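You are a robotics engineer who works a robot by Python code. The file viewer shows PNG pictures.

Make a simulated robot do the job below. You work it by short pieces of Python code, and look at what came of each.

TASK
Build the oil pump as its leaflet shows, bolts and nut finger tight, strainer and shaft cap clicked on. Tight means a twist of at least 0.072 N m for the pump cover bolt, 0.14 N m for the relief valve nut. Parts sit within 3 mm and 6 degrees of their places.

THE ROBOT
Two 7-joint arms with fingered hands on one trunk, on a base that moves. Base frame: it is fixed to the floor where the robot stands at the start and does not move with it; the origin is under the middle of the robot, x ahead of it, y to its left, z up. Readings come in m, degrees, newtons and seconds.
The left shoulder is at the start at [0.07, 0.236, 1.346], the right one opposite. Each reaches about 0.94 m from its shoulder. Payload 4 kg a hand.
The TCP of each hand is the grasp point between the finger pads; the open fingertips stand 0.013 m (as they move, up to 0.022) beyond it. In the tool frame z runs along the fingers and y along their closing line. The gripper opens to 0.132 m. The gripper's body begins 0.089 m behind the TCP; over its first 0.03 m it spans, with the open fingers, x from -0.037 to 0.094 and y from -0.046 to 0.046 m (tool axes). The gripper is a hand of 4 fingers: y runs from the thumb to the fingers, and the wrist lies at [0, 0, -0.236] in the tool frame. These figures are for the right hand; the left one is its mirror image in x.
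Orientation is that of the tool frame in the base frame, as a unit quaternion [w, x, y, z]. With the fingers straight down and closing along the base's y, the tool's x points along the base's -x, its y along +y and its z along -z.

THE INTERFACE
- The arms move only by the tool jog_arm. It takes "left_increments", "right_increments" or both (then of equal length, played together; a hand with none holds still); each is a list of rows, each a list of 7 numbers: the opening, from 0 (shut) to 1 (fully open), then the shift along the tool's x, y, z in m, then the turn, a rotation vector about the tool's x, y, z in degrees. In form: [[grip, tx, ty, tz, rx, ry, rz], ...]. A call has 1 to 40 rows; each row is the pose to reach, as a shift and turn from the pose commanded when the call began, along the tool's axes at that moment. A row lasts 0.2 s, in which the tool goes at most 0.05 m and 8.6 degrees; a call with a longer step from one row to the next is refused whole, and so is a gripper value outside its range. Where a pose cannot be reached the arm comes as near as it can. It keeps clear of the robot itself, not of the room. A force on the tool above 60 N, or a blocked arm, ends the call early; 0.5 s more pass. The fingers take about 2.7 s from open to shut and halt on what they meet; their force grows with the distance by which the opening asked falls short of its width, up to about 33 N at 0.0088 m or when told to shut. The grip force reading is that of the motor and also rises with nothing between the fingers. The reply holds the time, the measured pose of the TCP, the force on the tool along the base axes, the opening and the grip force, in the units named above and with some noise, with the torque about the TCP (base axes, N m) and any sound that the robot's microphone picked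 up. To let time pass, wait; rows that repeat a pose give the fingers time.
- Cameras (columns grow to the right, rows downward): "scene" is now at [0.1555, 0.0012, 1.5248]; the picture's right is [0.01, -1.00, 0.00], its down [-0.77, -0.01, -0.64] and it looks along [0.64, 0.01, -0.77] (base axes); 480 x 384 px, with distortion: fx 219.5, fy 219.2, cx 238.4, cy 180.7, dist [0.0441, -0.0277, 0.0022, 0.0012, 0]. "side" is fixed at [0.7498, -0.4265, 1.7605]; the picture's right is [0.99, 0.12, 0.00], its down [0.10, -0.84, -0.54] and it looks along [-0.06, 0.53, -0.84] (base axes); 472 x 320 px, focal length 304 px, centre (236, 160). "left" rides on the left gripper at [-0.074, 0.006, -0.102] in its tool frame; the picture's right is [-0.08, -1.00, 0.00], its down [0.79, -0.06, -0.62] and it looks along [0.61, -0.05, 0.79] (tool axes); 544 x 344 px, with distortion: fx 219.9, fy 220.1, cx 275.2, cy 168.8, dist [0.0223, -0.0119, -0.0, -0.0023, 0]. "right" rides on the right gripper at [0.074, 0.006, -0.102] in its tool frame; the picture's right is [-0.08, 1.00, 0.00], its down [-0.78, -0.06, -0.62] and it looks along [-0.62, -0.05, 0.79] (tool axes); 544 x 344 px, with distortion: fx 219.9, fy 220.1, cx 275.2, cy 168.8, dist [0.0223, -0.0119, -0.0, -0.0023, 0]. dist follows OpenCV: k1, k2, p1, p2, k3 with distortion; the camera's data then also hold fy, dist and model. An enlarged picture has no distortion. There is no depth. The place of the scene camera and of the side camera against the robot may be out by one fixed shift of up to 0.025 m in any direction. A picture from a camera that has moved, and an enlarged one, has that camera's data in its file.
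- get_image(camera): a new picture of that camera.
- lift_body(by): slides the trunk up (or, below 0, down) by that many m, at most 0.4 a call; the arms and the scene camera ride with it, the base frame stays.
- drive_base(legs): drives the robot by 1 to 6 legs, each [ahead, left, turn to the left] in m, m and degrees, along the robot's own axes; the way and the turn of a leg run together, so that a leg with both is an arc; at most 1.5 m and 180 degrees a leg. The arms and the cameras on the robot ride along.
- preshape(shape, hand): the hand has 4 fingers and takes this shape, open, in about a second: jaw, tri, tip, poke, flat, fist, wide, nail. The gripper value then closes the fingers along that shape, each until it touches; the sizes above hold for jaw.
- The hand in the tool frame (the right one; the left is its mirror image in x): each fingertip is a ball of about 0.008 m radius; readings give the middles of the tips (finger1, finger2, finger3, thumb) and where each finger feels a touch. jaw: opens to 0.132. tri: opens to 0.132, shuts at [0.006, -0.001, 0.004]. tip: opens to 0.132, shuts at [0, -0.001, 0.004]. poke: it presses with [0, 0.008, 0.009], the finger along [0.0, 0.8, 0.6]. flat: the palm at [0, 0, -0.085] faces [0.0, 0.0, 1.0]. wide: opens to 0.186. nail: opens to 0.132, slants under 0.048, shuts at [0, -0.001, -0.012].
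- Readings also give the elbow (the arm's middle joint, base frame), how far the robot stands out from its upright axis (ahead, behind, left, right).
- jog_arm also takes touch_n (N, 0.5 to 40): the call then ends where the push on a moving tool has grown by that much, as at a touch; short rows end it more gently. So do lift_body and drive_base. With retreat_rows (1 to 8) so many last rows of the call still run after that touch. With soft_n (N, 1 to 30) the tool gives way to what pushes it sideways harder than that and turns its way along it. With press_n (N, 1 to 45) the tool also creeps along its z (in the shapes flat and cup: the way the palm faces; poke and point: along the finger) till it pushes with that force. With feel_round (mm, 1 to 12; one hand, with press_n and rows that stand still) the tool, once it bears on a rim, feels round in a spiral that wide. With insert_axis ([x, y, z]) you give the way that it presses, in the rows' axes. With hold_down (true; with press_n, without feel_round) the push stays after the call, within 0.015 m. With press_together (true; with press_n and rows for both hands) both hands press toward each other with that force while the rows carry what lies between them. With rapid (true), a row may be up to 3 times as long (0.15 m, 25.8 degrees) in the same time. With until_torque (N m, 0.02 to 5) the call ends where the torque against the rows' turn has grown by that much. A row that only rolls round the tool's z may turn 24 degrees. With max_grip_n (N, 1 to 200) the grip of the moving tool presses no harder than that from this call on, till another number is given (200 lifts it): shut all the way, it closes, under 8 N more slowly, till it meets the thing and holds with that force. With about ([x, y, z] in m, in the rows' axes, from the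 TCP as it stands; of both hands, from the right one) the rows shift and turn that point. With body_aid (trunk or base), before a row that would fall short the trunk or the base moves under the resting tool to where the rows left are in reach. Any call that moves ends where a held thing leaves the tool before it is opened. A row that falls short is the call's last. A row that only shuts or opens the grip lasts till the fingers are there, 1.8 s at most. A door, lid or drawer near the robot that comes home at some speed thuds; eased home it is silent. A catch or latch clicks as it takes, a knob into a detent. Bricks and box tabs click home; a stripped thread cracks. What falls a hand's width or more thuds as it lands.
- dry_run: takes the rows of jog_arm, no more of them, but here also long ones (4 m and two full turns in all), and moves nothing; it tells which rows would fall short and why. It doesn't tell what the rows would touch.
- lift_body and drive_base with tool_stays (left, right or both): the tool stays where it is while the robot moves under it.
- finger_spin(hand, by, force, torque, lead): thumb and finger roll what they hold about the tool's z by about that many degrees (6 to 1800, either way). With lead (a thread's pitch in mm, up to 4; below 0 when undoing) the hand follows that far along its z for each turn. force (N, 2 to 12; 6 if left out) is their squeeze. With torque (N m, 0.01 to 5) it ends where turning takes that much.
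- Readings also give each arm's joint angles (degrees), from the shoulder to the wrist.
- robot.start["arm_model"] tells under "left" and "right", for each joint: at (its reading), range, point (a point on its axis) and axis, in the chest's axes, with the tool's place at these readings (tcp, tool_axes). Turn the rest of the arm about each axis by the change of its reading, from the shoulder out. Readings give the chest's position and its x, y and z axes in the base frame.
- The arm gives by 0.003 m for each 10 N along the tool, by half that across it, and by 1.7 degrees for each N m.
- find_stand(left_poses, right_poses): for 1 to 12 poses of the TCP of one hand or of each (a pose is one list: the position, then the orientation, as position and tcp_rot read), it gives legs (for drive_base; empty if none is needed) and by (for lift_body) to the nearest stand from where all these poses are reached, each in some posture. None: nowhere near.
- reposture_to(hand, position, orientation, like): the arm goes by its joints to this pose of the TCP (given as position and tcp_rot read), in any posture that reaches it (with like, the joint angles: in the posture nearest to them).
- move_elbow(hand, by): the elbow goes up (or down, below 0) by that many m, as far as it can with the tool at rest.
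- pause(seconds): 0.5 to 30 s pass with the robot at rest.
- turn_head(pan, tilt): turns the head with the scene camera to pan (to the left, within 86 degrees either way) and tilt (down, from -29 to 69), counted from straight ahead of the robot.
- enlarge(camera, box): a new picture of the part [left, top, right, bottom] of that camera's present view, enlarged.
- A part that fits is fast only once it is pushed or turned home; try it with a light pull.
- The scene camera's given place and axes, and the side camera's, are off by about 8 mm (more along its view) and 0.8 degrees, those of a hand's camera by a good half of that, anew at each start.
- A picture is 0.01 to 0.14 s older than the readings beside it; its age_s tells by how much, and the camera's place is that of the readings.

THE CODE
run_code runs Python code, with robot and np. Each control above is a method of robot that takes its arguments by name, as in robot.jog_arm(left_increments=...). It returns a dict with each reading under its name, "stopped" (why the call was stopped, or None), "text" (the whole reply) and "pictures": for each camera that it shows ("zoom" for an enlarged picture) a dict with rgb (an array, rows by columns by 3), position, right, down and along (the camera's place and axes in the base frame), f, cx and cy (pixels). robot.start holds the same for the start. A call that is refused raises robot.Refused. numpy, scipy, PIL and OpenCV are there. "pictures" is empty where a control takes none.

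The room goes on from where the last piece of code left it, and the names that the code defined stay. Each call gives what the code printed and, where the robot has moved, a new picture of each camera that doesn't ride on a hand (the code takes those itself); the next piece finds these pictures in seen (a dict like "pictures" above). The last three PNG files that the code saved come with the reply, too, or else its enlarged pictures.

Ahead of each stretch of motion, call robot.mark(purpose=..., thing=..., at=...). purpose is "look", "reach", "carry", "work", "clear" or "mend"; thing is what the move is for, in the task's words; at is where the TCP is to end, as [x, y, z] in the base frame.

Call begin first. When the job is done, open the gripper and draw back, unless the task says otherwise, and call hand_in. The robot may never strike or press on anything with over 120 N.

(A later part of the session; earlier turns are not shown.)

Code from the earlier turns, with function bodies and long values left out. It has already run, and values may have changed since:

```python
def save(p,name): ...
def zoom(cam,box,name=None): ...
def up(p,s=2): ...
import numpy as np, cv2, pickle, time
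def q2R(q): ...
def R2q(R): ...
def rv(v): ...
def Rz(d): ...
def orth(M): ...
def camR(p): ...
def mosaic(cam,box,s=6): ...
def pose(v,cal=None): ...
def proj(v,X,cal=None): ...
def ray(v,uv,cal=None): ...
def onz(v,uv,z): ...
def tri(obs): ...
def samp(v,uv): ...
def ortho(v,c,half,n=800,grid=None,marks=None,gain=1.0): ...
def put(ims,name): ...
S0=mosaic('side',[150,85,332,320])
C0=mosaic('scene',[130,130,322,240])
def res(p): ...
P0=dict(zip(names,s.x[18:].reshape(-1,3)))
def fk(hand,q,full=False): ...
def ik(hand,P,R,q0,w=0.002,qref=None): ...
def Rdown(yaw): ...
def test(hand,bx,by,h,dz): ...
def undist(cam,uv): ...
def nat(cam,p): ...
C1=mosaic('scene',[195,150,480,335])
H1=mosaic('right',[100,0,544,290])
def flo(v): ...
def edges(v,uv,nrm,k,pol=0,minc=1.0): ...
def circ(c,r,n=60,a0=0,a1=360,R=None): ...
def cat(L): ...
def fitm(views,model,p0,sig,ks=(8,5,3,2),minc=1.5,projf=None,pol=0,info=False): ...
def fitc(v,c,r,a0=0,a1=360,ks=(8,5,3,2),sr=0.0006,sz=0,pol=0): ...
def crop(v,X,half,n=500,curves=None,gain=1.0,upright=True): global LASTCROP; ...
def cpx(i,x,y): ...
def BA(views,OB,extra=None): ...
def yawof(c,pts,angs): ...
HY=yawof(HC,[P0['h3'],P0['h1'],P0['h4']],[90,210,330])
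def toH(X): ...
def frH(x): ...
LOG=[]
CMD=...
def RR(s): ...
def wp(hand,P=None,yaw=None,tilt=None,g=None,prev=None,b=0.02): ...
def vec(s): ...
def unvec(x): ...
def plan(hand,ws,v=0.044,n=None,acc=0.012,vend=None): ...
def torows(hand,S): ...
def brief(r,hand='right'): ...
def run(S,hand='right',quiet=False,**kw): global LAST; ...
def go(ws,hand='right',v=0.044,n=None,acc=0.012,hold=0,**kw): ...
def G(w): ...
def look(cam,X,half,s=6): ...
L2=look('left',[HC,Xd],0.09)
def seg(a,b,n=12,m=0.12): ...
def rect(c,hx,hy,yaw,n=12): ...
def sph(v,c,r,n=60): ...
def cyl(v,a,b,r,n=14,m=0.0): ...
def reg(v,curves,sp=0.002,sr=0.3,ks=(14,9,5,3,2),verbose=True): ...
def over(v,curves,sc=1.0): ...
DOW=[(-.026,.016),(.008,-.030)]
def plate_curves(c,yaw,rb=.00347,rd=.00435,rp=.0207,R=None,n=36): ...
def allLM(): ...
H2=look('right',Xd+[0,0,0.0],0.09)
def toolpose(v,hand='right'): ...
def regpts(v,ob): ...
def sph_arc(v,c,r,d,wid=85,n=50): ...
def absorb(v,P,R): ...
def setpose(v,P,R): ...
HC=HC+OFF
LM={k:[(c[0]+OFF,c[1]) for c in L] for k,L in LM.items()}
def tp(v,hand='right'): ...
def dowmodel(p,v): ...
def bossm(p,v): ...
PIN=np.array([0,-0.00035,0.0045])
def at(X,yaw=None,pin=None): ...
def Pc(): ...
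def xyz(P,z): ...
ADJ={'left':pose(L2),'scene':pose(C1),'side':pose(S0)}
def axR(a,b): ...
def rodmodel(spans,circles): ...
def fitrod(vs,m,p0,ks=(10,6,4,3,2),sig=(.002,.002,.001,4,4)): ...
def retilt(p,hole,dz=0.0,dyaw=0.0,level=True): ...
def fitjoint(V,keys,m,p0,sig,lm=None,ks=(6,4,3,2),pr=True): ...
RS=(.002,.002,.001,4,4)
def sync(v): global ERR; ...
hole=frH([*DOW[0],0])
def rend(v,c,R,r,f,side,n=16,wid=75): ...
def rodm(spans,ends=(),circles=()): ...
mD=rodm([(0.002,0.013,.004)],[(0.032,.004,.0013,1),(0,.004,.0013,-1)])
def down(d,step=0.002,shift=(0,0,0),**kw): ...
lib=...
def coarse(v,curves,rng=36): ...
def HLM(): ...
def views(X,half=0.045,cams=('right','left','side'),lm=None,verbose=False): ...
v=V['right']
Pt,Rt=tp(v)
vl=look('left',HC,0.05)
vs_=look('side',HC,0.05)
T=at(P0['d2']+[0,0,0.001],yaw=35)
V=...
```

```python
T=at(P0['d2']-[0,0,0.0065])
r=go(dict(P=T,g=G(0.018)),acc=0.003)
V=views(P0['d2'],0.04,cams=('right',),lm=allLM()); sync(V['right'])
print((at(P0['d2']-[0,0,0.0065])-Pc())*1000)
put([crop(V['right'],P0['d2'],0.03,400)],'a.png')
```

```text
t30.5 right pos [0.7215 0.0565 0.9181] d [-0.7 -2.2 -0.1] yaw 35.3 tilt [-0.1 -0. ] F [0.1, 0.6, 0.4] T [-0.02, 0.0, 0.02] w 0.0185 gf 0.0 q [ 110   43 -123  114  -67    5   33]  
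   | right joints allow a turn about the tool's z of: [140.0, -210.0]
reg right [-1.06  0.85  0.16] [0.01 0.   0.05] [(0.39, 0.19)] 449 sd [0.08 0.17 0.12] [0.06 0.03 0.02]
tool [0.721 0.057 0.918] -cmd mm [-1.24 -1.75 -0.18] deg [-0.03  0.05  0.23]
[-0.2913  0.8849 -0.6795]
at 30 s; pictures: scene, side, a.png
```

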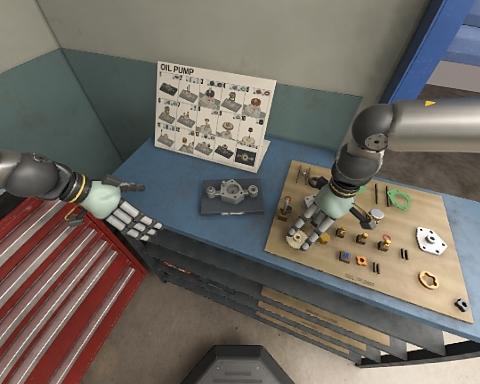

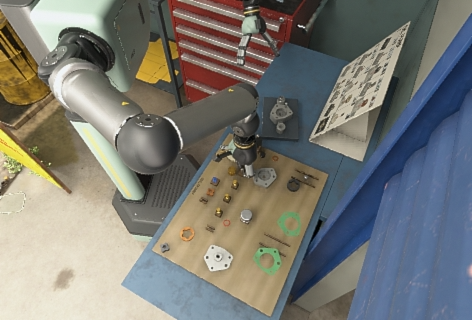

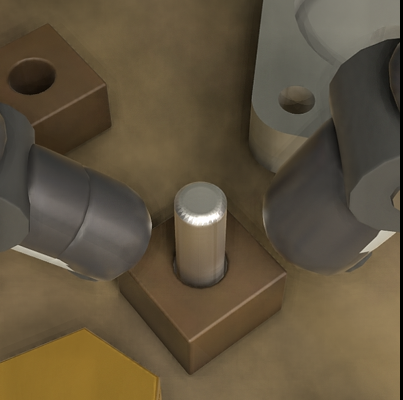

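```python
d=(at(P0['d2']-[0,0,0.0065])-Pc())*0.65
s=dict(CMD['right'],P=Pc()+d); r=run([s,dict(s,g=0.)],max_grip_n=10)
ERR=np.array([0.0,-0.0012,0.0])
hole=frH([*DOW[1],0]); T=at(hole+[0,0,0.004+0.0255])
robot.mark(purpose='carry',thing='second dowel',at=list(T-[0,0,0.016]))
r=go([dict(P=xyz(Pc(),1.025),b=0.02),dict(P=xyz(T,1.025),b=0.04),dict(P=T)],vend=None) if False else go([dict(P=xyz(Pc(),1.025),b=0.02),dict(P=xyz(T,1.025),b=0.04),dict(P=T)],acc=0.008)
X=hole+[0,0,0.015]; V=views(X,cams=('right','left','side')); sync(V['right'])
Pt,Rt=toolpose(V['right']); p0=[*(Pt+Rt@PIN-[0,0,0.0255]),0,0]
p=fitjoint(V,['right','left','side'],mD,p0,RS,ks=(12,8,5,3,2)); print((p[:3]-hole)*1000)
put([crop(v,X+[0,0,.005],0.022,450,[mD(p,v)],1.3) for v in V.values()],'a.png')
```

```text
t32.1 right pos [0.7197 0.0577 0.9174] d [-2.3 -1.6 -0.3] yaw 35.3 tilt [-0.1  0.1] F [-0.6, 0.1, -0.7] T [0.03, -0.02, 0.02] w 0.0065 gf 9.8 q [ 110   43 -123  114  -67    5   33]  
   | right_touch: [-, [0.0003, 0.0023, 0.0043], -, [-0.0008, -0.004, 0.0034]]
   | right joints allow a turn about the tool's z of: [140.0, -210.0]
t35.6 right pos [0.7994 0.2996 0.959 ] d [-3.2 -0.  -0. ] yaw 35.3 tilt [-0.1  0.1] F [-0.5, 0.6, 0.4] T [-0.01, 0.02, 0.02] w 0.0064 gf 10.1 q [ 108    3 -117   82  -67   22   44]  
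   | right_touch: [-, [-0.0003, 0.003, 0.004], -, [0.0005, -0.0041, 0.0028]]
   | right joints allow a turn about the tool's z of: [130.0, -230.0]
reg right [ 0.37  1.07 -0.29] [-0.05  0.01 -0.01] [(0.32, 0.27)] 342 sd [0.19 0.2  0.18] [0.06 0.08 0.05]
tool [0.8006 0.2985 0.958 ] -cmd mm [-2.07 -1.09 -1.01] deg [-0.1   0.03  0.2 ]
fit [0.8011 0.2968 0.9275] [-3.26  2.42] [(0.33, 0.28), (0.22, 0.51), (0.28, 0.88)] sd [0.1  0.07 0.11] [0.25 0.43]
[-1.7739 -1.3142  2.4958]
at 36 s; pictures: scene, side, a.png
```

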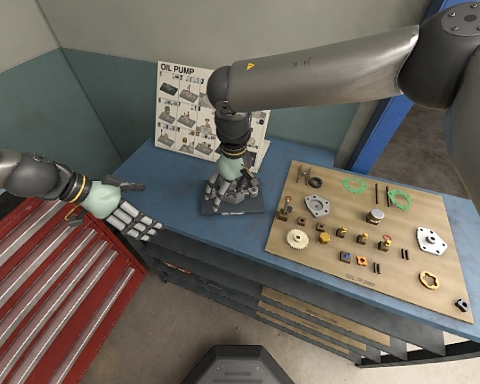

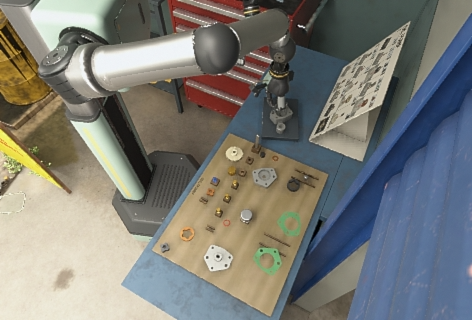

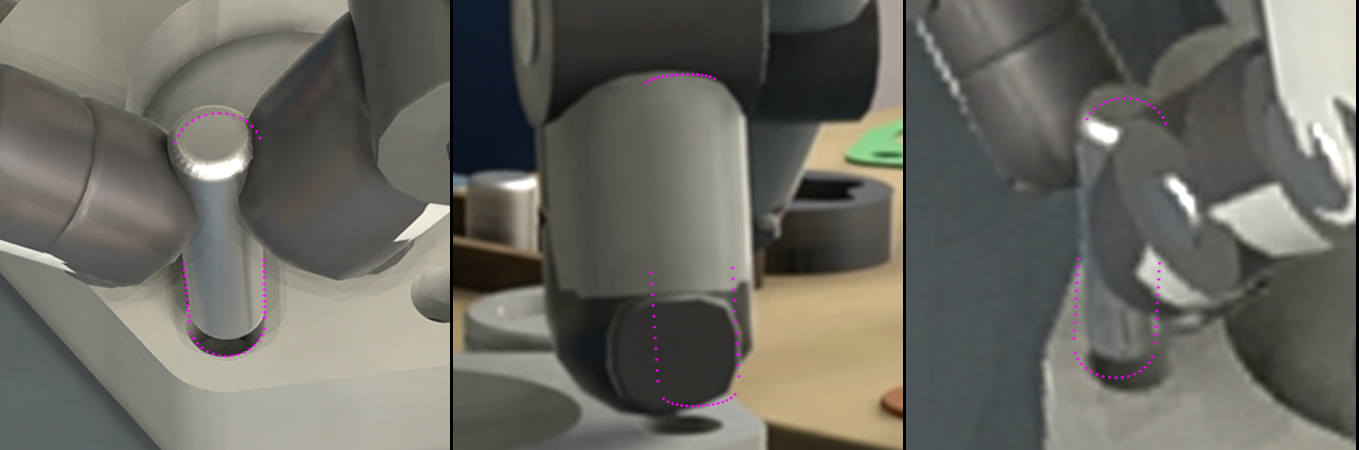

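```python
top=tri([cpx(-3,211,139),cpx(-1,206,106)]); bot=tri([cpx(-3,226,311),cpx(-1,218,337)]); print(top,bot,np.linalg.norm(top[0]-bot[0]))
ax=(top[0]-bot[0])/np.linalg.norm(top[0]-bot[0])
p=fitjoint(V,['right','side'],mD,[*bot[0],-np.degrees(ax[1]),np.degrees(ax[0])],RS,ks=(4,3,2,2)); print((p[:3]-hole)*1000)
print('in tool',(p[:3]-Pt)@Rt*1000,axR(p[3],p[4])[:,2]@Rt)
put([crop(v,X+[0,0,.005],0.022,550,[mD(p,v)],1.5) for v in (V['right'],V['side'])],'a.png')
```

```text
(array([0.801 , 0.2985, 0.9618]), [3.461433099223081e-05, 3.4614330992041295e-05]) (array([0.8021, 0.2976, 0.9292]), [5.079164698793192e-05, 5.079164698771346e-05]) 0.03270303416966983
fit [0.8021 0.2973 0.9294] [-2.59 -0.71] [(0.4, 0.24), (0.56, 0.37)] sd [0.12 0.09 0.27] [0.23 0.21]
[-0.7795 -0.7969  4.3445]
in tool [-0.5721 -1.8061 28.6464] [-0.0146  0.043  -0.999 ]
at 36 s; pictures: a.png
```

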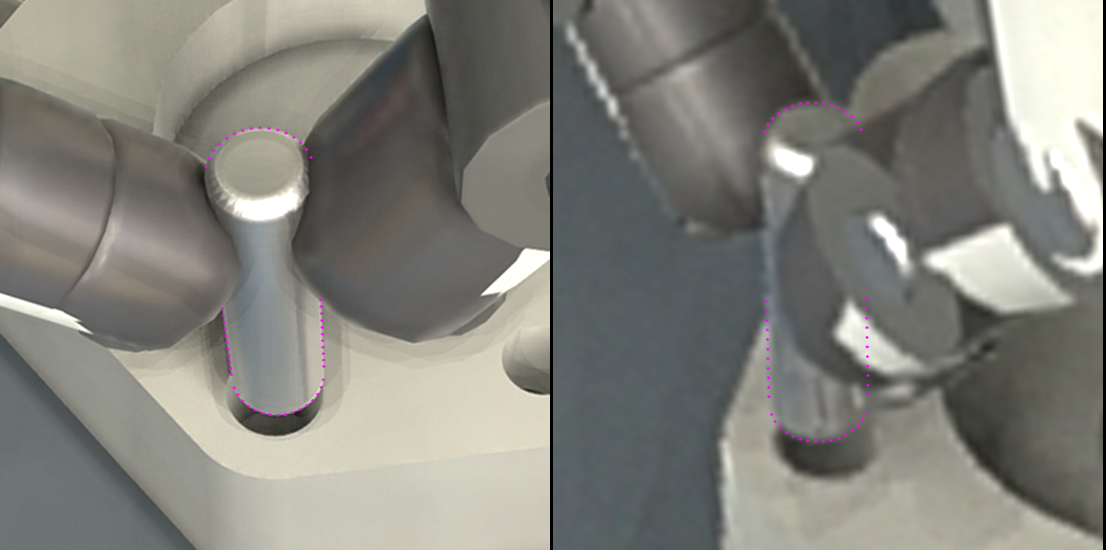

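```python
lib = r'''
def intool(p,v):
    Pt,Rt=toolpose(v); return (p[:3]-Pt)@Rt, Rt.T@axR(p[3],p[4])@Rz(p[5] if len(p)>5 else 0)
def predict(held,v):
    Pt,Rt=toolpose(v); R=Rt@held[1]; ax=R[:,2]; k=np.cross([0,0,1],ax); a=np.degrees(k/max(np.linalg.norm(k),1e-9)*np.arccos(np.clip(ax[2],-1,1)))
    M=axR(a[0],a[1]).T@R
    return np.r_[Pt+Rt@held[0],a[0],a[1],np.degrees(np.arctan2(M[1,0],M[0,0]))]
def stub(): put(np.zeros((8,8,3),np.uint8),'a.png')
'''
open('lib11.py','w').write(lib); exec(lib)
sync(V['right']); HELD=intool(p,V['right'])
r=go(retilt(p,hole,0.0015),acc=0.003)
V=views(X,cams=('right','side')); sync(V['right']); p=predict(HELD,V['right'])[:5]; print('pred',(p[:3]-hole)*1000,p[3:])
p=fitjoint(V,['right','side'],mD,p,(.0005,.0005,.0003,1,1),ks=(3,2,2)); print((p[:3]-hole)*1000)
put([crop(v,X,0.022,450,[mD(p,v)],1.5) for v in (V['right'],V['side'])],'a.png')
```

```text
tool [0.8005 0.2986 0.9581] -cmd mm [-2.11 -1.06 -0.96] deg [-0.13  0.03  0.17]
t36.9 right pos [0.8017 0.3009 0.957 ] d [-2.1  1.8  0.8] yaw 35.2 tilt [2.4 0.8] F [-0.4, -0.5, 0.1] T [-0.01, 0.02, 0.01] w 0.0064 gf 10.4 q [ 108    5 -116   82  -65   22   43]  
   | right_touch: [-, [0.0001, 0.0032, 0.0045], -, [0.0003, -0.0036, 0.0039]]
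   | right joints allow a turn about the tool's z of: [130.0, -230.0]
reg right [ 0.9  -0.93 -0.92] [ 0.02  0.01 -0.05] [(0.31, 0.33)] 342 sd [0.19 0.2  0.17] [0.06 0.08 0.05]
tool [0.8025 0.2993 0.9551] -cmd mm [-1.3   0.19 -1.15] deg [-0.15  0.12  0.17]
pred [0.7596 1.238  1.3047] [-0.0302  0.0989]
fit [0.8036 0.2993 0.9263] [-0.2   0.14] [(0.38, 0.22), (0.59, 0.44)] sd [0.08 0.07 0.16] [0.17 0.2 ]
[0.8083 1.1972 1.2328]
at 37 s; pictures: scene, side, a.png
```

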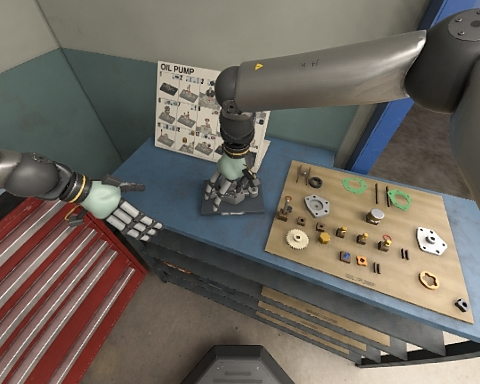

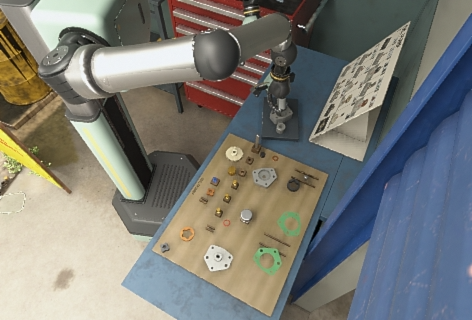

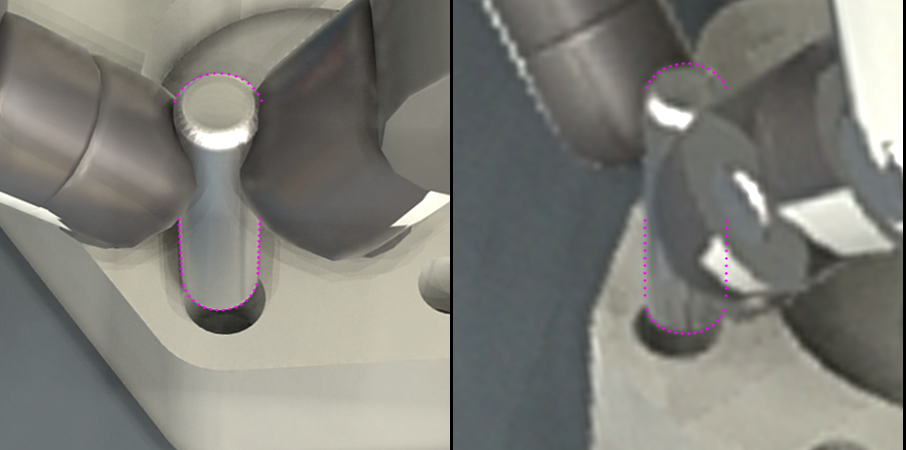

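```python
lib = r'''
def rview(X=None,lm=None,half=0.06):
    v=look('right',[HC] if X is None else X,half); coarse(v,lm or HLM()); q=reg(v,lm or HLM(),0.001,0.12,(7,5,3,2),verbose=False); v['q']=q; return v
def servo(goal,tol=0.0003,it=3,gain=0.7,lm=None,X=None,v=None,zg=0.7,half=0.06):
    """centre the held thing's origin on goal by small shifts"""
    global ERR
    for i in range(it+1):
        if v is None or i>0: v=rview(X,lm,half)
        p=predict(HELD,v); e=np.asarray(goal)-p[:3]; ERR=toolpose(v)[0]-CMD['right']['P']
        print(' off',np.round(-e*1000,2),'tilt/yaw',np.round(p[3:],2),'ERR',np.round(ERR*1000,2),v.get('q'))
        if np.linalg.norm(e[:2])<tol or i==it: return v,p
        s=dict(CMD['right'],P=CMD['right']['P']+e*[gain,gain,zg]); run([s,s],quiet=True)
'''
open('lib12.py','w').write(lib); exec(lib)
v,p=servo(hole+[0,0,0.0012],v=V['right'],tol=0.0004)
r=down(0.016,touch_n=3)
v=rview(); p=predict(HELD,v); print((p[:3]-hole)*1000,p[3:]); tp(v)
put(crop(v,X,0.025,400),'a.png')
```

```text
off [0.74 1.23 0.17] tilt/yaw [-0.01  0.12  0.  ] ERR [-1.31  0.17 -1.09] None
 off [ 0.67 -0.37 -0.34] tilt/yaw [-0.04  0.05  0.02] ERR [-0.89 -0.55 -1.48] [(0.3, 0.36)]
 off [ 0.57 -0.19 -0.15] tilt/yaw [-0.03  0.06  0.03] ERR [-0.52 -0.64 -1.52] [(0.33, 0.4)]
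 off [ 0.57 -0.11 -0.37] tilt/yaw [-0.06  0.06  0.06] ERR [-0.12 -0.68 -1.84] [(0.3, 0.39)]
t41.0 right pos [0.8007 0.298  0.9421] d [-1.7 -0.7  1.7] yaw 35.2 tilt [2.4 0.8] F [0.3, 0.1, 0.8] T [0.02, 0.0, -0.03] w 0.0065 gf 9.6 q [ 106    5 -117   82  -64   20   43] STOP: stopped in row 8 (right hand): the force on the tool changed by as much as was asked; the commanded pose now lies on the row's line, as far along as the tool got
   | right_touch: [-, [-0.0005, 0.0042, 0.004], -, [-0.0005, -0.0045, 0.003]]
   | right joints allow a turn about the tool's z of: [130.0, -230.0]
   | stopped in row 8 (right hand): the force on the tool changed by as much as was asked; the commanded pose now lies on the row's line, as far along as the tool got
[  0.2681   0.3925 -12.6879] [ 0.0459 -0.0229  0.0375]
tool [0.8019 0.2984 0.9411] -cmd mm [-0.47 -0.23 -0.72] deg [-0.08  0.    0.21]
at 41 s; pictures: scene, side, a.png
```

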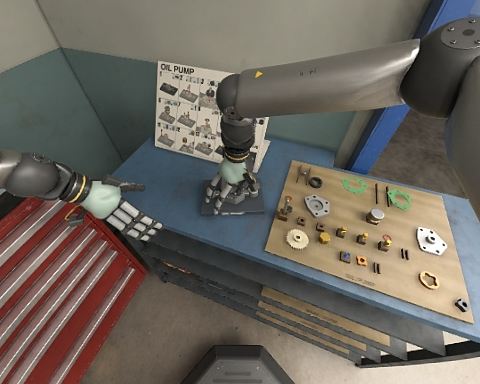

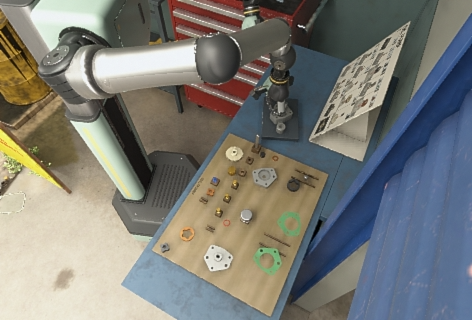

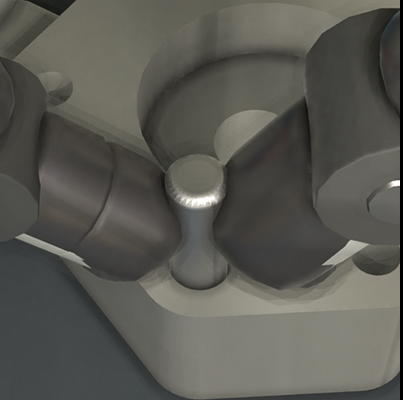

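```python
mS=rodm([(0.03,0.078,.005)])
pS=fitrod([H1,H2,S0,C0,L2],mS,[0.7578,0.157,0.8873,0,0.8],ks=(6,4,3,2),sig=(.001,.001,0,2,2))
axS=axR(pS[3],pS[4])[:,2]
pc,q=fitc([H1,H2,S0],pS[:3]+axS*0.086,0.0032,sz=0.002,sr=0.0004,ks=(8,5,3,2)); print(pc,q)
put([crop(v,pS[:3]+axS*0.07,0.025,400,[mS(pS,v),circ(pc[:3],pc[3],24)],1.2) for v in (H1,H2,L2)],'b.png')
def lev(yaw,a=2.8): return a*np.array([np.cos(np.radians(yaw)),np.sin(np.radians(yaw)),0])
def at(X,yaw=None,tilt=None,pin=None):
    s=CMD['right']; R=RR(dict(yaw=s['yaw'] if yaw is None else yaw,tilt=s['tilt'] if tilt is None else np.asarray(tilt)))
    return np.asarray(X)-R@(PIN if pin is None else pin)-ERR
CMD['right']['P'][2]=toolpose(v)[0][2]+0.0005
ERR=np.array([-0.0012,-0.0012,-0.0006])
GS=pS[:3]+axS*0.073
robot.mark(purpose='clear',thing='second dowel',at=list(xyz(Pc(),1.0)))
r=run([dict(CMD['right'],g=G(0.024))],quiet=True)
T=at(GS+[0,0,0.012],69.3,lev(69.3))
robot.mark(purpose='reach',thing='shaft',at=list(T-[0,0,0.012]))
r=go([dict(P=xyz(Pc(),1.005),b=0.025),dict(P=xyz(T,1.005),yaw=69.3,tilt=lev(69.3),b=0.02),dict(P=T)],acc=0.008)
v=rview([GS,P0['d1']],allLM(),0.07); print(v['q']); sync(v); print((at(GS)-Pc())*1000)
put(crop(v,GS,0.05,500),'a.png')
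```

```text
rod [0.7577 0.1567 0.8873] tilt [ 0.12 -0.09] [(0.83, 0.04), (0.86, 0.08), (0.84, 0.18), (0.86, 0.15), (0.6, 0.61)] sd [0.07 0.09 0.  ] [0.09 0.07]
[0.7576 0.1556 0.9734 0.0033] [(0.28, 0.4), (0.3, 0.76), (0.23, 1.01)]
t45.6 right pos [0.7574 0.1581 0.9785] d [-1.3  0.3  1.1] yaw 69.4 tilt [0.8 2.7] F [0.5, 0.4, 0.1] T [0.0, 0.0, -0.02] w 0.024 gf 0.1 q [ 117   25 -124  104  -63   21    7]  
   | right joints allow a turn about the tool's z of: [170.0, -190.0]
[(0.54, 0.23)]
tool [0.7575 0.1587 0.9771] -cmd mm [-1.19  0.95 -0.28] deg [-0.24  0.1   0.1 ]
[ -0.0069  -2.1538 -12.3213]
at 46 s; pictures: scene, side, b.png, a.png
```

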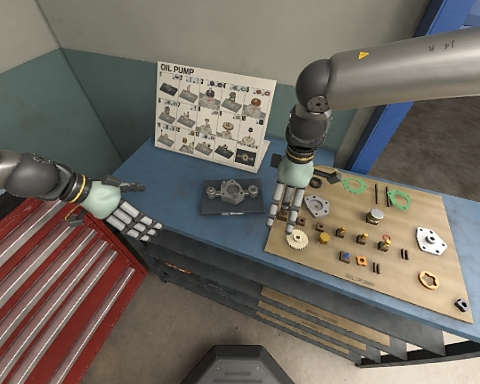

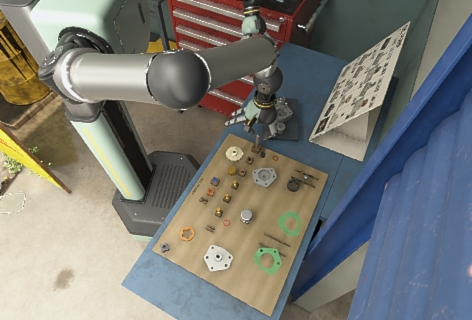

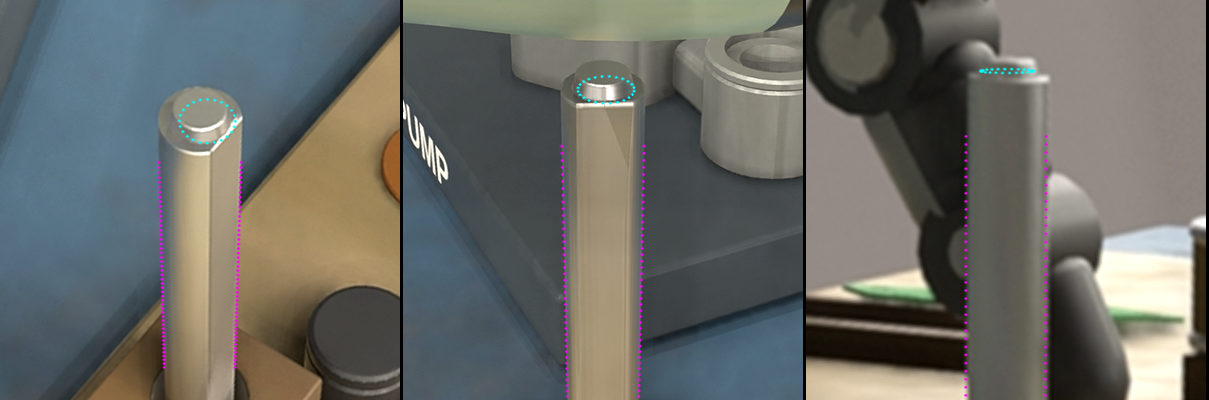

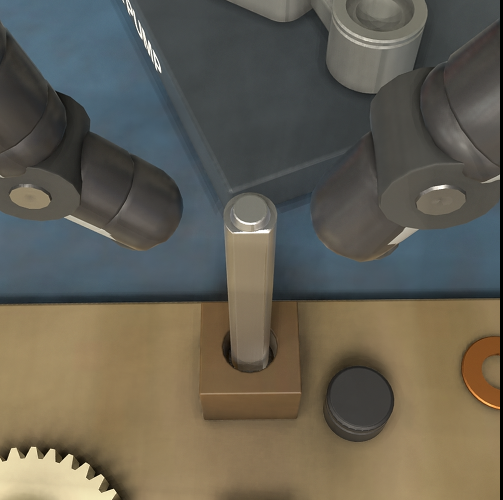

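```python
lib = r'''
def settle(X,lm,look_at=None,half=0.06,tol=0.0005,g=None,gain=0.8,it=2,pin=None,toly=None):
    """bring the pinch point to X (last stretch of a reach); returns the view"""
    global ERR
    for i in range(it+1):
        d=at(X,pin=pin)-CMD['right']['P']; dt=d@RR(CMD['right'])
        if i>0:
            print(' left over (tool) mm',np.round(dt*1000,2))
            if (abs(dt[0])<tol and abs(dt[1])<(toly or tol*1.5) and abs(d[2])<0.001) or i==it: return v
        w=dict(P=CMD['right']['P']+d*[gain,gain,1.0]); 
        if g is not None: w['g']=g
        go(w,acc=0.003,quiet=True,hold=1 if np.linalg.norm(d)<0.002 else 0)
        v=rview(look_at if look_at is not None else [X],lm,half); ERR=toolpose(v)[0]-CMD['right']['P']; print(' ERR',np.round(ERR*1000,2),v['q'])
def shut(n,**kw): 
    r=run([dict(CMD['right'],g=0.)],max_grip_n=n,**kw); print(np.array(r['right_fingertips'])[[1,3]]*1000); return r
'''
open('lib13.py','w').write(lib); exec(lib)
v=settle(GS,allLM(),[GS,P0['d1']],0.07,g=G(0.02))
r=shut(12)
v=rview([GS,P0['d1']],allLM(),0.07); vl=look('left',GS-[0,0,.02],0.05); setpose(vl,*ADJ['left'])
put([crop(w,GS-[0,0,.02],0.045,500) for w in (v,vl)],'a.png')
```

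```text
ERR [-1.29 -0.15 -0.25] [(0.61, 0.29)]
 left over (tool) mm [-0.67  0.15  0.04]
 ERR [-1.46 -0.72 -0.18] [(0.59, 0.26)]
 left over (tool) mm [-0.72  0.07  0.08]
t49.0 right pos [0.7569 0.1573 0.9663] d [-1.9  0.7  1.2] yaw 69.4 tilt [0.8 2.7] F [0.6, 0.5, -0.2] T [-0.01, 0.01, -0.02] w 0.0068 gf 12.0 q [ 116   25 -124  104  -62   20    7]  
   | left_mean force: [0.01, 0.08, 0.04]
   | right_mean force: [-0.2, 0.25, 0.15]
   | right_touch: [-, [-0.0002, 0.0042, 0.0044], -, [0.0005, -0.0058, 0.0025]]
   | right joints allow a turn about the tool's z of: [170.0, -190.0]
[[ -0.1   9.3   4.6]
 [  0.1 -13.    3.3]]
at 49 s; pictures: scene, side, a.png
```

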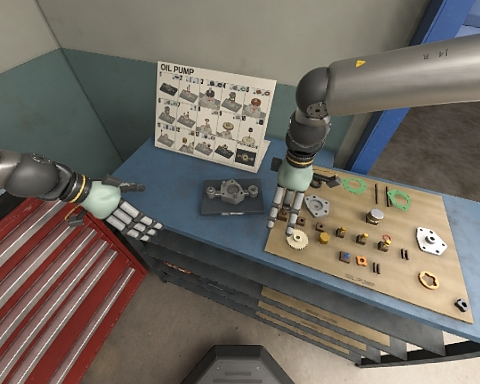

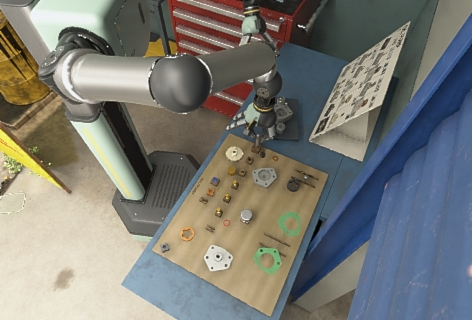

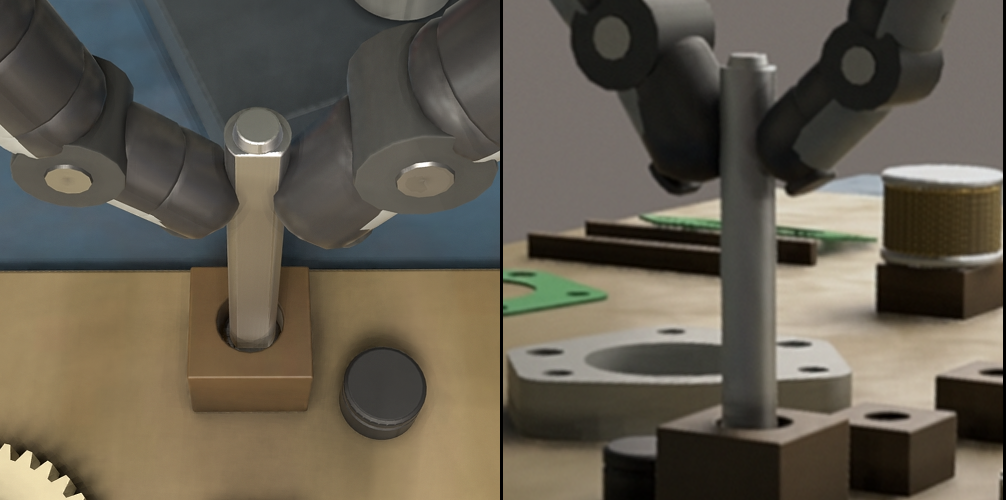

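```python
PIN=np.array([0,-0.0009,0.004])
ERR=np.array([-0.0010,-0.0007,-0.0006])
yw=69.3+(HY+110.35)
T=at(HC+[0,0,0.002+0.073],yw,lev(yw))
robot.mark(purpose='carry',thing='shaft',at=list(T-[0,0,0.026]))
r=go([dict(P=xyz(Pc(),1.035),b=0.03),dict(P=xyz(T,1.035),yaw=yw,tilt=lev(yw),b=0.02),dict(P=T)],acc=0.008)
X=HC+[0,0,0.045]; V=views(X,0.05,cams=('right','left','side','scene')); sync(V['right'])
put([crop(v,X,0.055,400,gain=1.3) for v in V.values()],'a.png')
```

```text
t51.9 right pos [0.8326 0.3076 1.0051] d [-0.2 -0.4  0.4] yaw 91.8 tilt [-0.   2.9] F [0.0, -1.2, -1.0] T [-0.03, 0.0, 0.0] w 0.0068 gf 11.8 q [ 115   -4 -126   70  -63   38  -17]  
   | right_touch: [-, [-0.0005, 0.0036, 0.004], -, [0.0006, -0.0061, 0.0032]]
   | right joints allow a turn about the tool's z of: [200.0, -170.0]
reg right [ 0.85 -0.   -0.94] [-0.02  0.   -0.01] [(0.48, 0.26)] 335 sd [0.28 0.22 0.17] [0.07 0.08 0.03]
tool [0.8336 0.308  1.0038] -cmd mm [ 0.78  0.03 -0.86] deg [0.07 0.17 0.04]
at 52 s; pictures: scene, side, a.png
```

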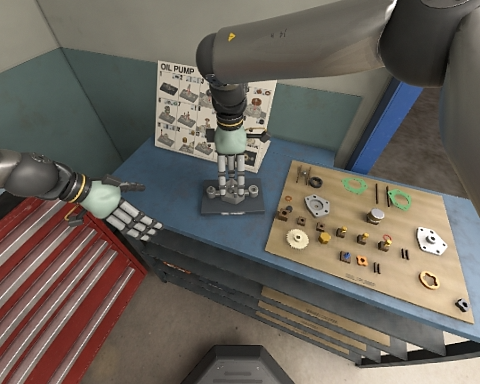

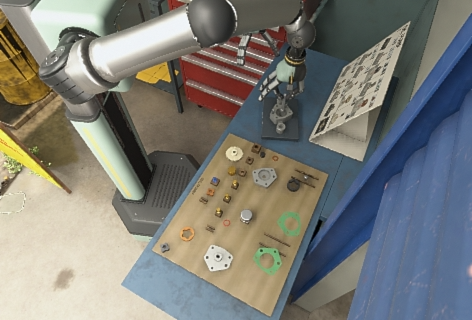

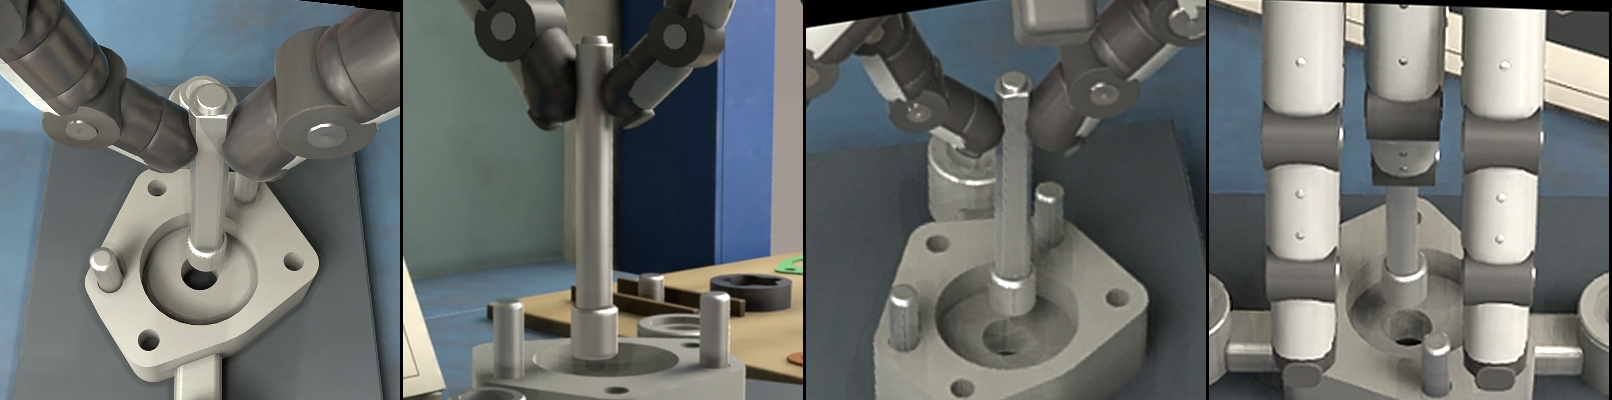

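```python
top=tri([cpx(-4,211,97),cpx(-3,191,40),cpx(-2,207,79)]); bot=tri([cpx(-3,192,357),cpx(-2,206,298),cpx(-1,195,292)]); print(top,bot,np.linalg.norm(top[0]-bot[0]))
ax=(top[0]-bot[0])/np.linalg.norm(top[0]-bot[0])
mS=rodm([(0.018,0.062,.005),(0.002,0.011,.00625)],[(0,.00625,.001,-1)],[(0.088,.0033,'all')])
p=fitjoint(V,['right','left','side','scene'],mS,[*bot[0],-np.degrees(ax[1]),np.degrees(ax[0])],RS,ks=(5,4,3,2)); print((p[:3]-HC)*1000)
pc,q=fitc([S0,C1,V['right'],V['scene']],HC-[0,0,0.0125],0.0067,sz=0.002); print('floor hole',(pc[:3]-HC)*1000,pc[3],q)
sync(V['right']); HELD=intool(p,V['right']); print(HELD[0]*1000,HELD[1][:,2])
put([np.vstack([crop(v,p[:3]+[0,0,dz],0.02,380,[mS(p,v),circ(pc[:3],pc[3],30)],1.2) for dz in (0.078,0.0)]) for v in V.values()],'a.png')
```

```text
(array([0.8345, 0.3096, 1.0139]), [0.0002305793544606858, 0.0004194310677769265, 0.0003823799921541833]) (array([0.8344, 0.3092, 0.9268]), [0.0006456751107533213, 0.0005098612174909239, 0.0004993125702942254]) 0.08711987927685853
fit [0.8344 0.3085 0.9266] [-0.48  0.15] [(0.46, 0.27), (0.56, 0.52), (0.65, 0.38), (0.35, 0.34)] sd [0.05 0.06 0.07] [0.09 0.07]
[1.9055 1.1714 1.5836]
floor hole [ -0.0262   0.032  -11.9447] 0.006801827060024684 [(0.95, 0.1), (0.87, 0.1), (0.63, 0.17), (0.67, 0.14)]
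tool [0.8333 0.3079 1.0037] -cmd mm [ 0.52 -0.03 -0.98] deg [0.14 0.   0.01]
[-0.2925 -4.8667 76.9322] [-0.0109  0.0459 -0.9989]
at 52 s; pictures: a.png
```

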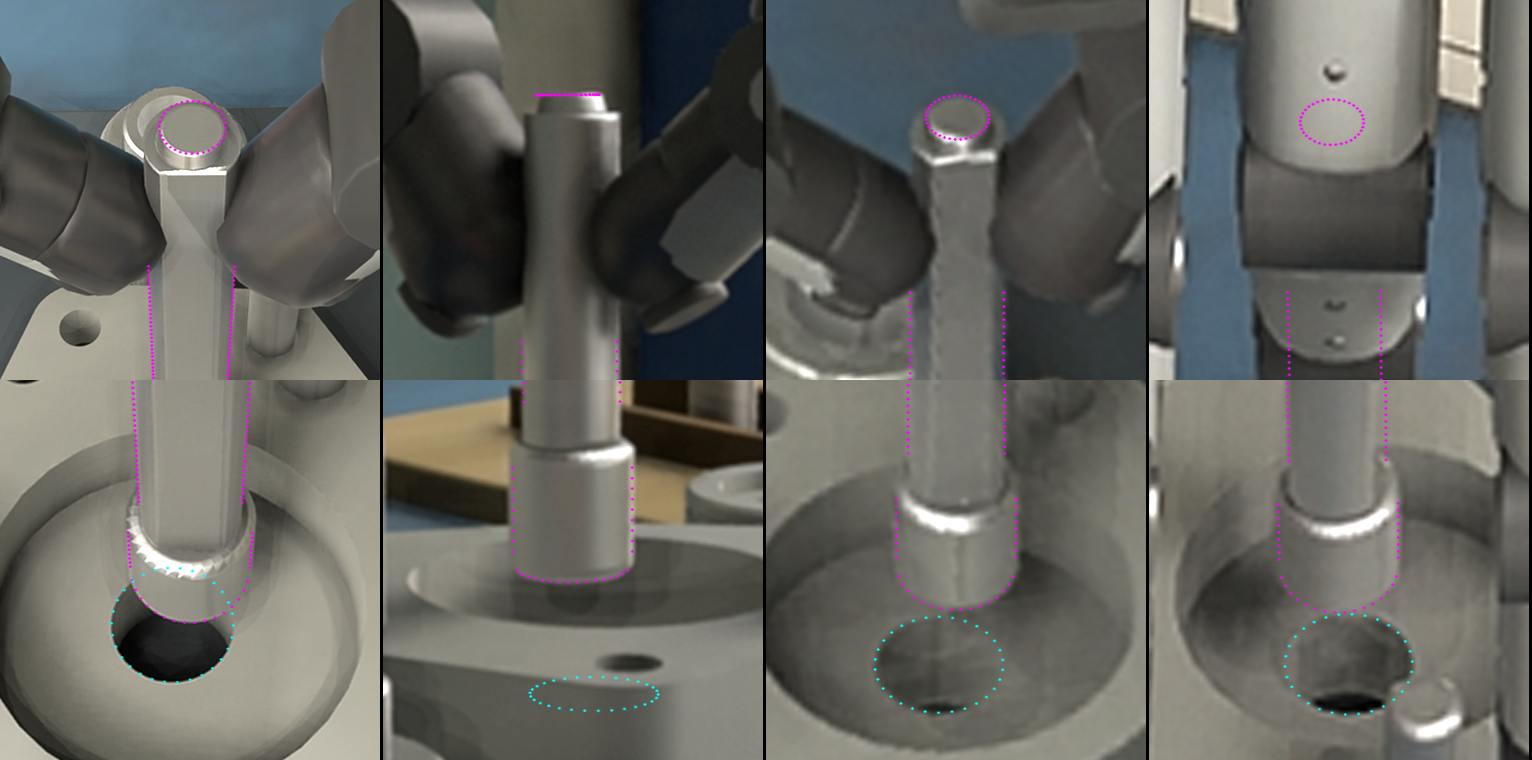

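```python
def flatm(c,yaw,d=0.0038,r=0.005,R=np.eye(3),n=14):
    M=R@Rz(yaw); h=np.sqrt(r*r-d*d); return seg(np.asarray(c)+M@[d,-h,0],np.asarray(c)+M@[d,h,0],n,0.1)
R_=axR(p[3],p[4]); sh=p[:3]+R_[:,2]*0.0855
def flatfit(v,sh,y0,R_=np.eye(3)):
    return fitm([v],lambda q,v:flatm(sh,q[0],q[1],R=R_),[y0,0.0038],[10,0.0004],ks=(6,4,3,2))
print(flatfit(V['right'],sh,HY,R_))
put([ortho(V['right'],sh,0.008,500,0.002,gain=0.9)],'a.png')
```

```text
(array([-94.298 ,   0.0039]), [(0.43, 0.39)])
at 52 s; pictures: a.png
```

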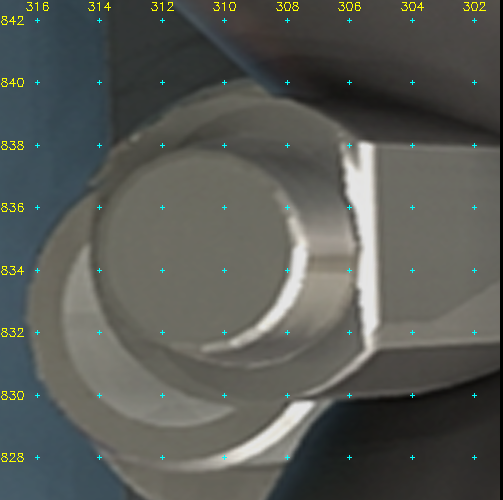

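```python
goal=HC+[0,0,-0.012+0.002]
r=go(dict(P=Pc()+(goal-p[:3])),acc=0.004,quiet=True)
v,p=servo(goal,tol=0.0006,it=2,gain=1.0)
r=down(0.020,touch_n=3)
v=rview(); p=predict(HELD,v); print((p[:3]-HC)*1000,p[3:]); tp(v)
vl=look('left',HC+[0,0,.03],0.05); setpose(vl,*ADJ['left'])
put([crop(w,HC+[0,0,.025],0.05,500,gain=1.2) for w in (v,vl)],'a.png')
```

```text
off [-0.91 -0.74  0.03] tilt/yaw [-0.54  0.24 -0.01] ERR [-0.27 -0.7  -0.95] [(0.43, 0.16)]
 off [-0.99  0.71  0.76] tilt/yaw [-0.58  0.23 -0.01] ERR [-1.27  0.07 -0.19] [(0.46, 0.16)]
 off [ 0.65 -0.2  -0.5 ] tilt/yaw [-0.47  0.23 -0.03] ERR [-0.62 -0.27 -0.92] [(0.42, 0.11)]
t55.8 right pos [0.8306 0.3081 0.9917] d [-2.2  1.3 19.2] yaw 91.8 tilt [-0.   2.9] F [-0.6, -0.2, 1.0] T [0.03, 0.01, -0.01] w 0.0053 gf 12.0 q [ 114   -4 -126   71  -63   37  -17] STOP: stopped in row 3 (right hand): the force on the tool changed by as much as was asked; the commanded pose now lies on the row's line, as far along as the tool got
   | right_touch: [-, [0.0002, 0.0042, 0.0054], -, [0.0003, -0.0047, 0.0034]]
   | right joints allow a turn about the tool's z of: [200.0, -170.0]
   | stopped in row 3 (right hand): the force on the tool changed by as much as was asked; the commanded pose now lies on the row's line, as far along as the tool got
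[  1.0807   0.8824 -11.6623] [-0.5012  0.296  -0.0094]
tool [0.8327 0.3077 0.9904] -cmd mm [-0.11  0.85 -0.95] deg [ 0.13  0.15 -0.  ]
at 56 s; pictures: scene, side, a.png
```

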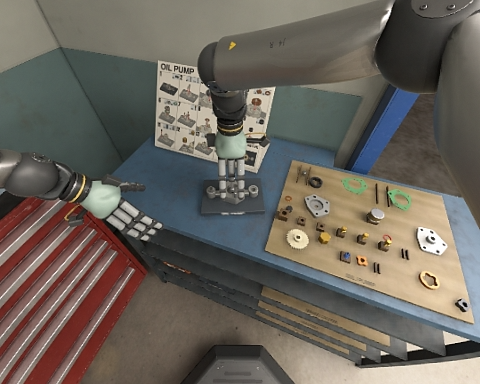

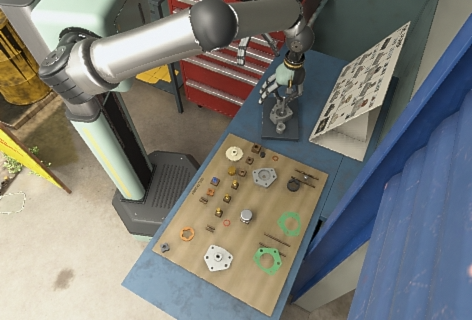

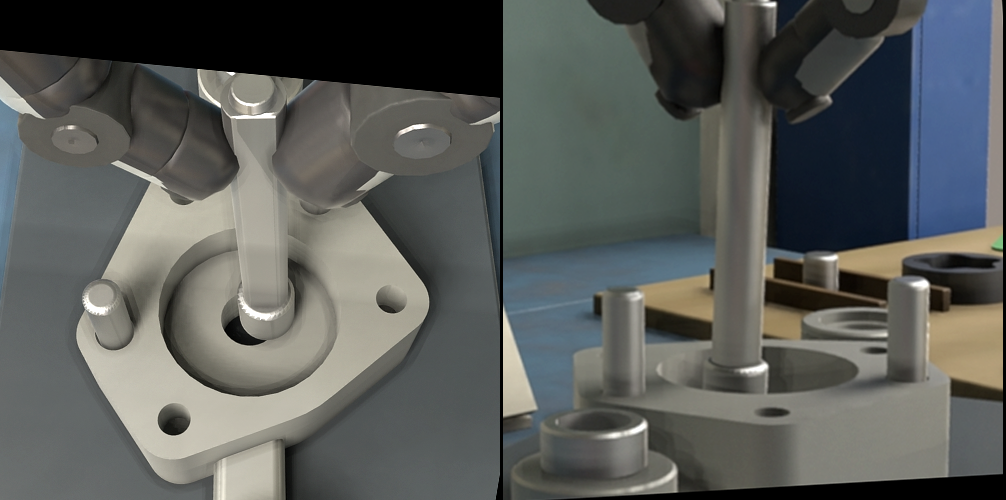

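```python
X=HC+[0,0,0.035]; V=views(X,0.05,cams=('right','left','side','scene')); sync(V['right'])
mS=rodm([(0.018,0.062,.005),(0.002,0.011,.0063)],[(0,.0063,.001,-1)],[(0.088,.0033,'all')])
p=fitjoint(V,['right','left','side','scene'],mS,[*(HC+[0.004,0.001,-0.012]),-0.5,-2.2],RS,ks=(8,5,4,3,2)); print((p[:3]-HC)*1000)
sync(V['right']); HELD=intool(p,V['right']); print(HELD[0]*1000,HELD[1][:,2])
put([np.vstack([crop(v,p[:3]+[0,0,dz],0.02,330,[mS(p,v),circ(pc[:3],pc[3],30)],1.2) for dz in (0.078,0.005)]) for v in V.values()],'a.png')
for h,s_,r_ in LOG[-7:]: print(r_['time_s'],r_['right_grip_width'],r_['right_grip_force'],r_['right_touch'] if 'right_touch' in r_ else '',r_['right_ft_force'])
```

```text
reg right [ 1.16  0.52 -0.05] [-0.04  0.    0.  ] [(0.39, 0.21)] 335 sd [0.26 0.21 0.16] [0.07 0.08 0.03]
tool [0.8327 0.3077 0.9904] -cmd mm [-0.11  0.91 -0.99] deg [0.08 0.14 0.02]
fit [0.8367 0.3077 0.9132] [-0.66 -2.61] [(0.45, 0.22), (0.49, 0.43), (0.68, 0.28), (0.33, 0.3)] sd [0.04 0.08 0.07] [0.1  0.07]
[  4.1632   0.4156 -11.7925]
tool [0.8326 0.3077 0.9904] -cmd mm [-0.16  0.9  -1.05] deg [0.11 0.1  0.01]
[ 0.3069 -7.9197 76.8168] [-0.015   0.0955 -0.9953]
47.5 0.0209 0.0  [-0.4, -0.4, -0.6]
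49.0 0.0068 12.0 [None, [-0.0002, 0.0042, 0.0044], None, [0.0005, -0.0058, 0.0025]] [0.6, 0.5, -0.2]
51.9 0.0068 11.8 [None, [-0.0005, 0.0036, 0.004], None, [0.0006, -0.0061, 0.0032]] [0.0, -1.2, -1.0]
53.2 0.0068 11.8 [None, [0.0, 0.0037, 0.0046], None, [0.0003, -0.0062, 0.0029]] [0.2, 0.6, -1.4]
53.9 0.0068 12.0 [None, [0.0003, 0.0043, 0.004], None, [-0.0004, -0.0066, 0.0028]] [0.4, 1.0, -1.6]
54.6 0.0068 11.9 [None, [0.0001, 0.0041, 0.0037], None, [0.0, -0.0054, 0.0034]] [0.4, -0.9, -0.5]
55.8 0.0053 12.0 [None, [0.0002, 0.0042, 0.0054], None, [0.0003, -0.0047, 0.0034]] [-0.6, -0.2, 1.0]
at 56 s; pictures: a.png
```

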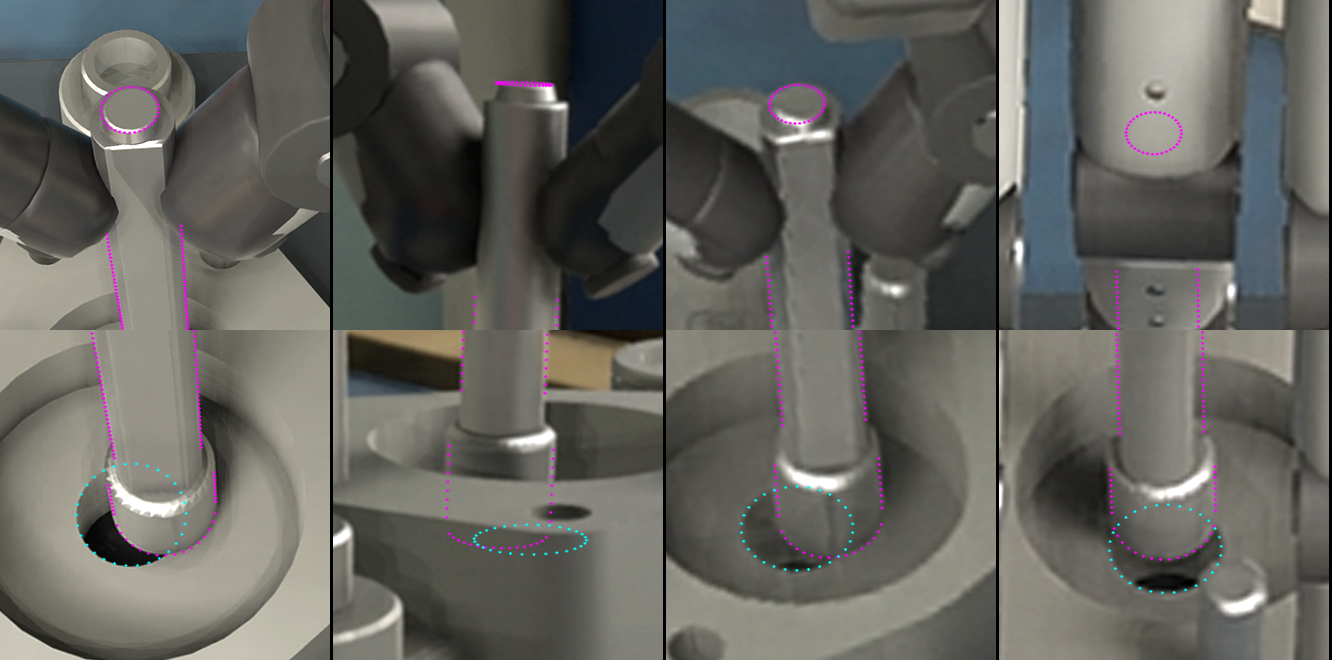

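```python
def remeasure(m,keys=('right','left','side'),X=None,half=0.05,sig=(.001,.001,.0005,1.5,1.5),ks=(10,6,4,3,2),n=5,goal=None):
    global HELD,V
    V=views(X,half,cams=keys); p=predict(HELD,V['right'])[:n]; p1=p.copy()
    p=fitjoint(V,keys,m,p,sig,ks=ks); sync(V['right']); HELD=intool(p,V['right'])
    print('slip',np.round((p[:3]-p1[:3])*1000,2),np.round(p[3:]-p1[3:],2),'| off',np.round((p[:3]-(HC if goal is None else goal))*1000,2)); return p
robot.mark(purpose='mend',thing='shaft',at=list(Pc()+[0,0,0.002]))
w=retilt(p,HC+[0,0,-0.012],0.002)
r=go([dict(P=Pc()+[0,0,0.002],b=0.001),w],acc=0.003)
p=remeasure(mS,X=X)
put([crop(v,p[:3]+[0,0,0.005],0.02,330,[mS(p,v),circ(pc[:3],pc[3],30)],1.2) for v in V.values()],'a.png')
```

```text
t56.9 right pos [0.8325 0.305  0.9924] d [ 0.3 -0.5 -0.9] yaw 91.8 tilt [0.5 5.4] F [-0.2, 0.0, -1.1] T [0.02, 0.01, -0.02] w 0.0053 gf 12.1 q [ 113   -4 -127   68  -63   41  -19]  
   | right_touch: [-, [-0.0003, 0.004, 0.0044], -, [0.0006, -0.0059, 0.0033]]
   | right joints allow a turn about the tool's z of: [200.0, -170.0]
reg right [ 1.38 -2.51 -0.92] [-0.05  0.03  0.03] [(0.42, 0.43)] 342 sd [0.27 0.22 0.14] [0.07 0.08 0.03]
fit [0.8341 0.3052 0.9144] [-0.57 -0.48] [(0.45, 0.38), (0.48, 0.37), (0.68, 0.45)] sd [0.05 0.1  0.07] [0.11 0.08]
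tool [0.8329 0.3046 0.992 ] -cmd mm [ 0.71 -0.9  -1.31] deg [-0.1   0.    0.05]
slip [ 0.53 -0.02 -0.43] [-0.35 -0.48] | off [  1.56  -2.11 -10.63]
at 57 s; pictures: scene, side, a.png
```

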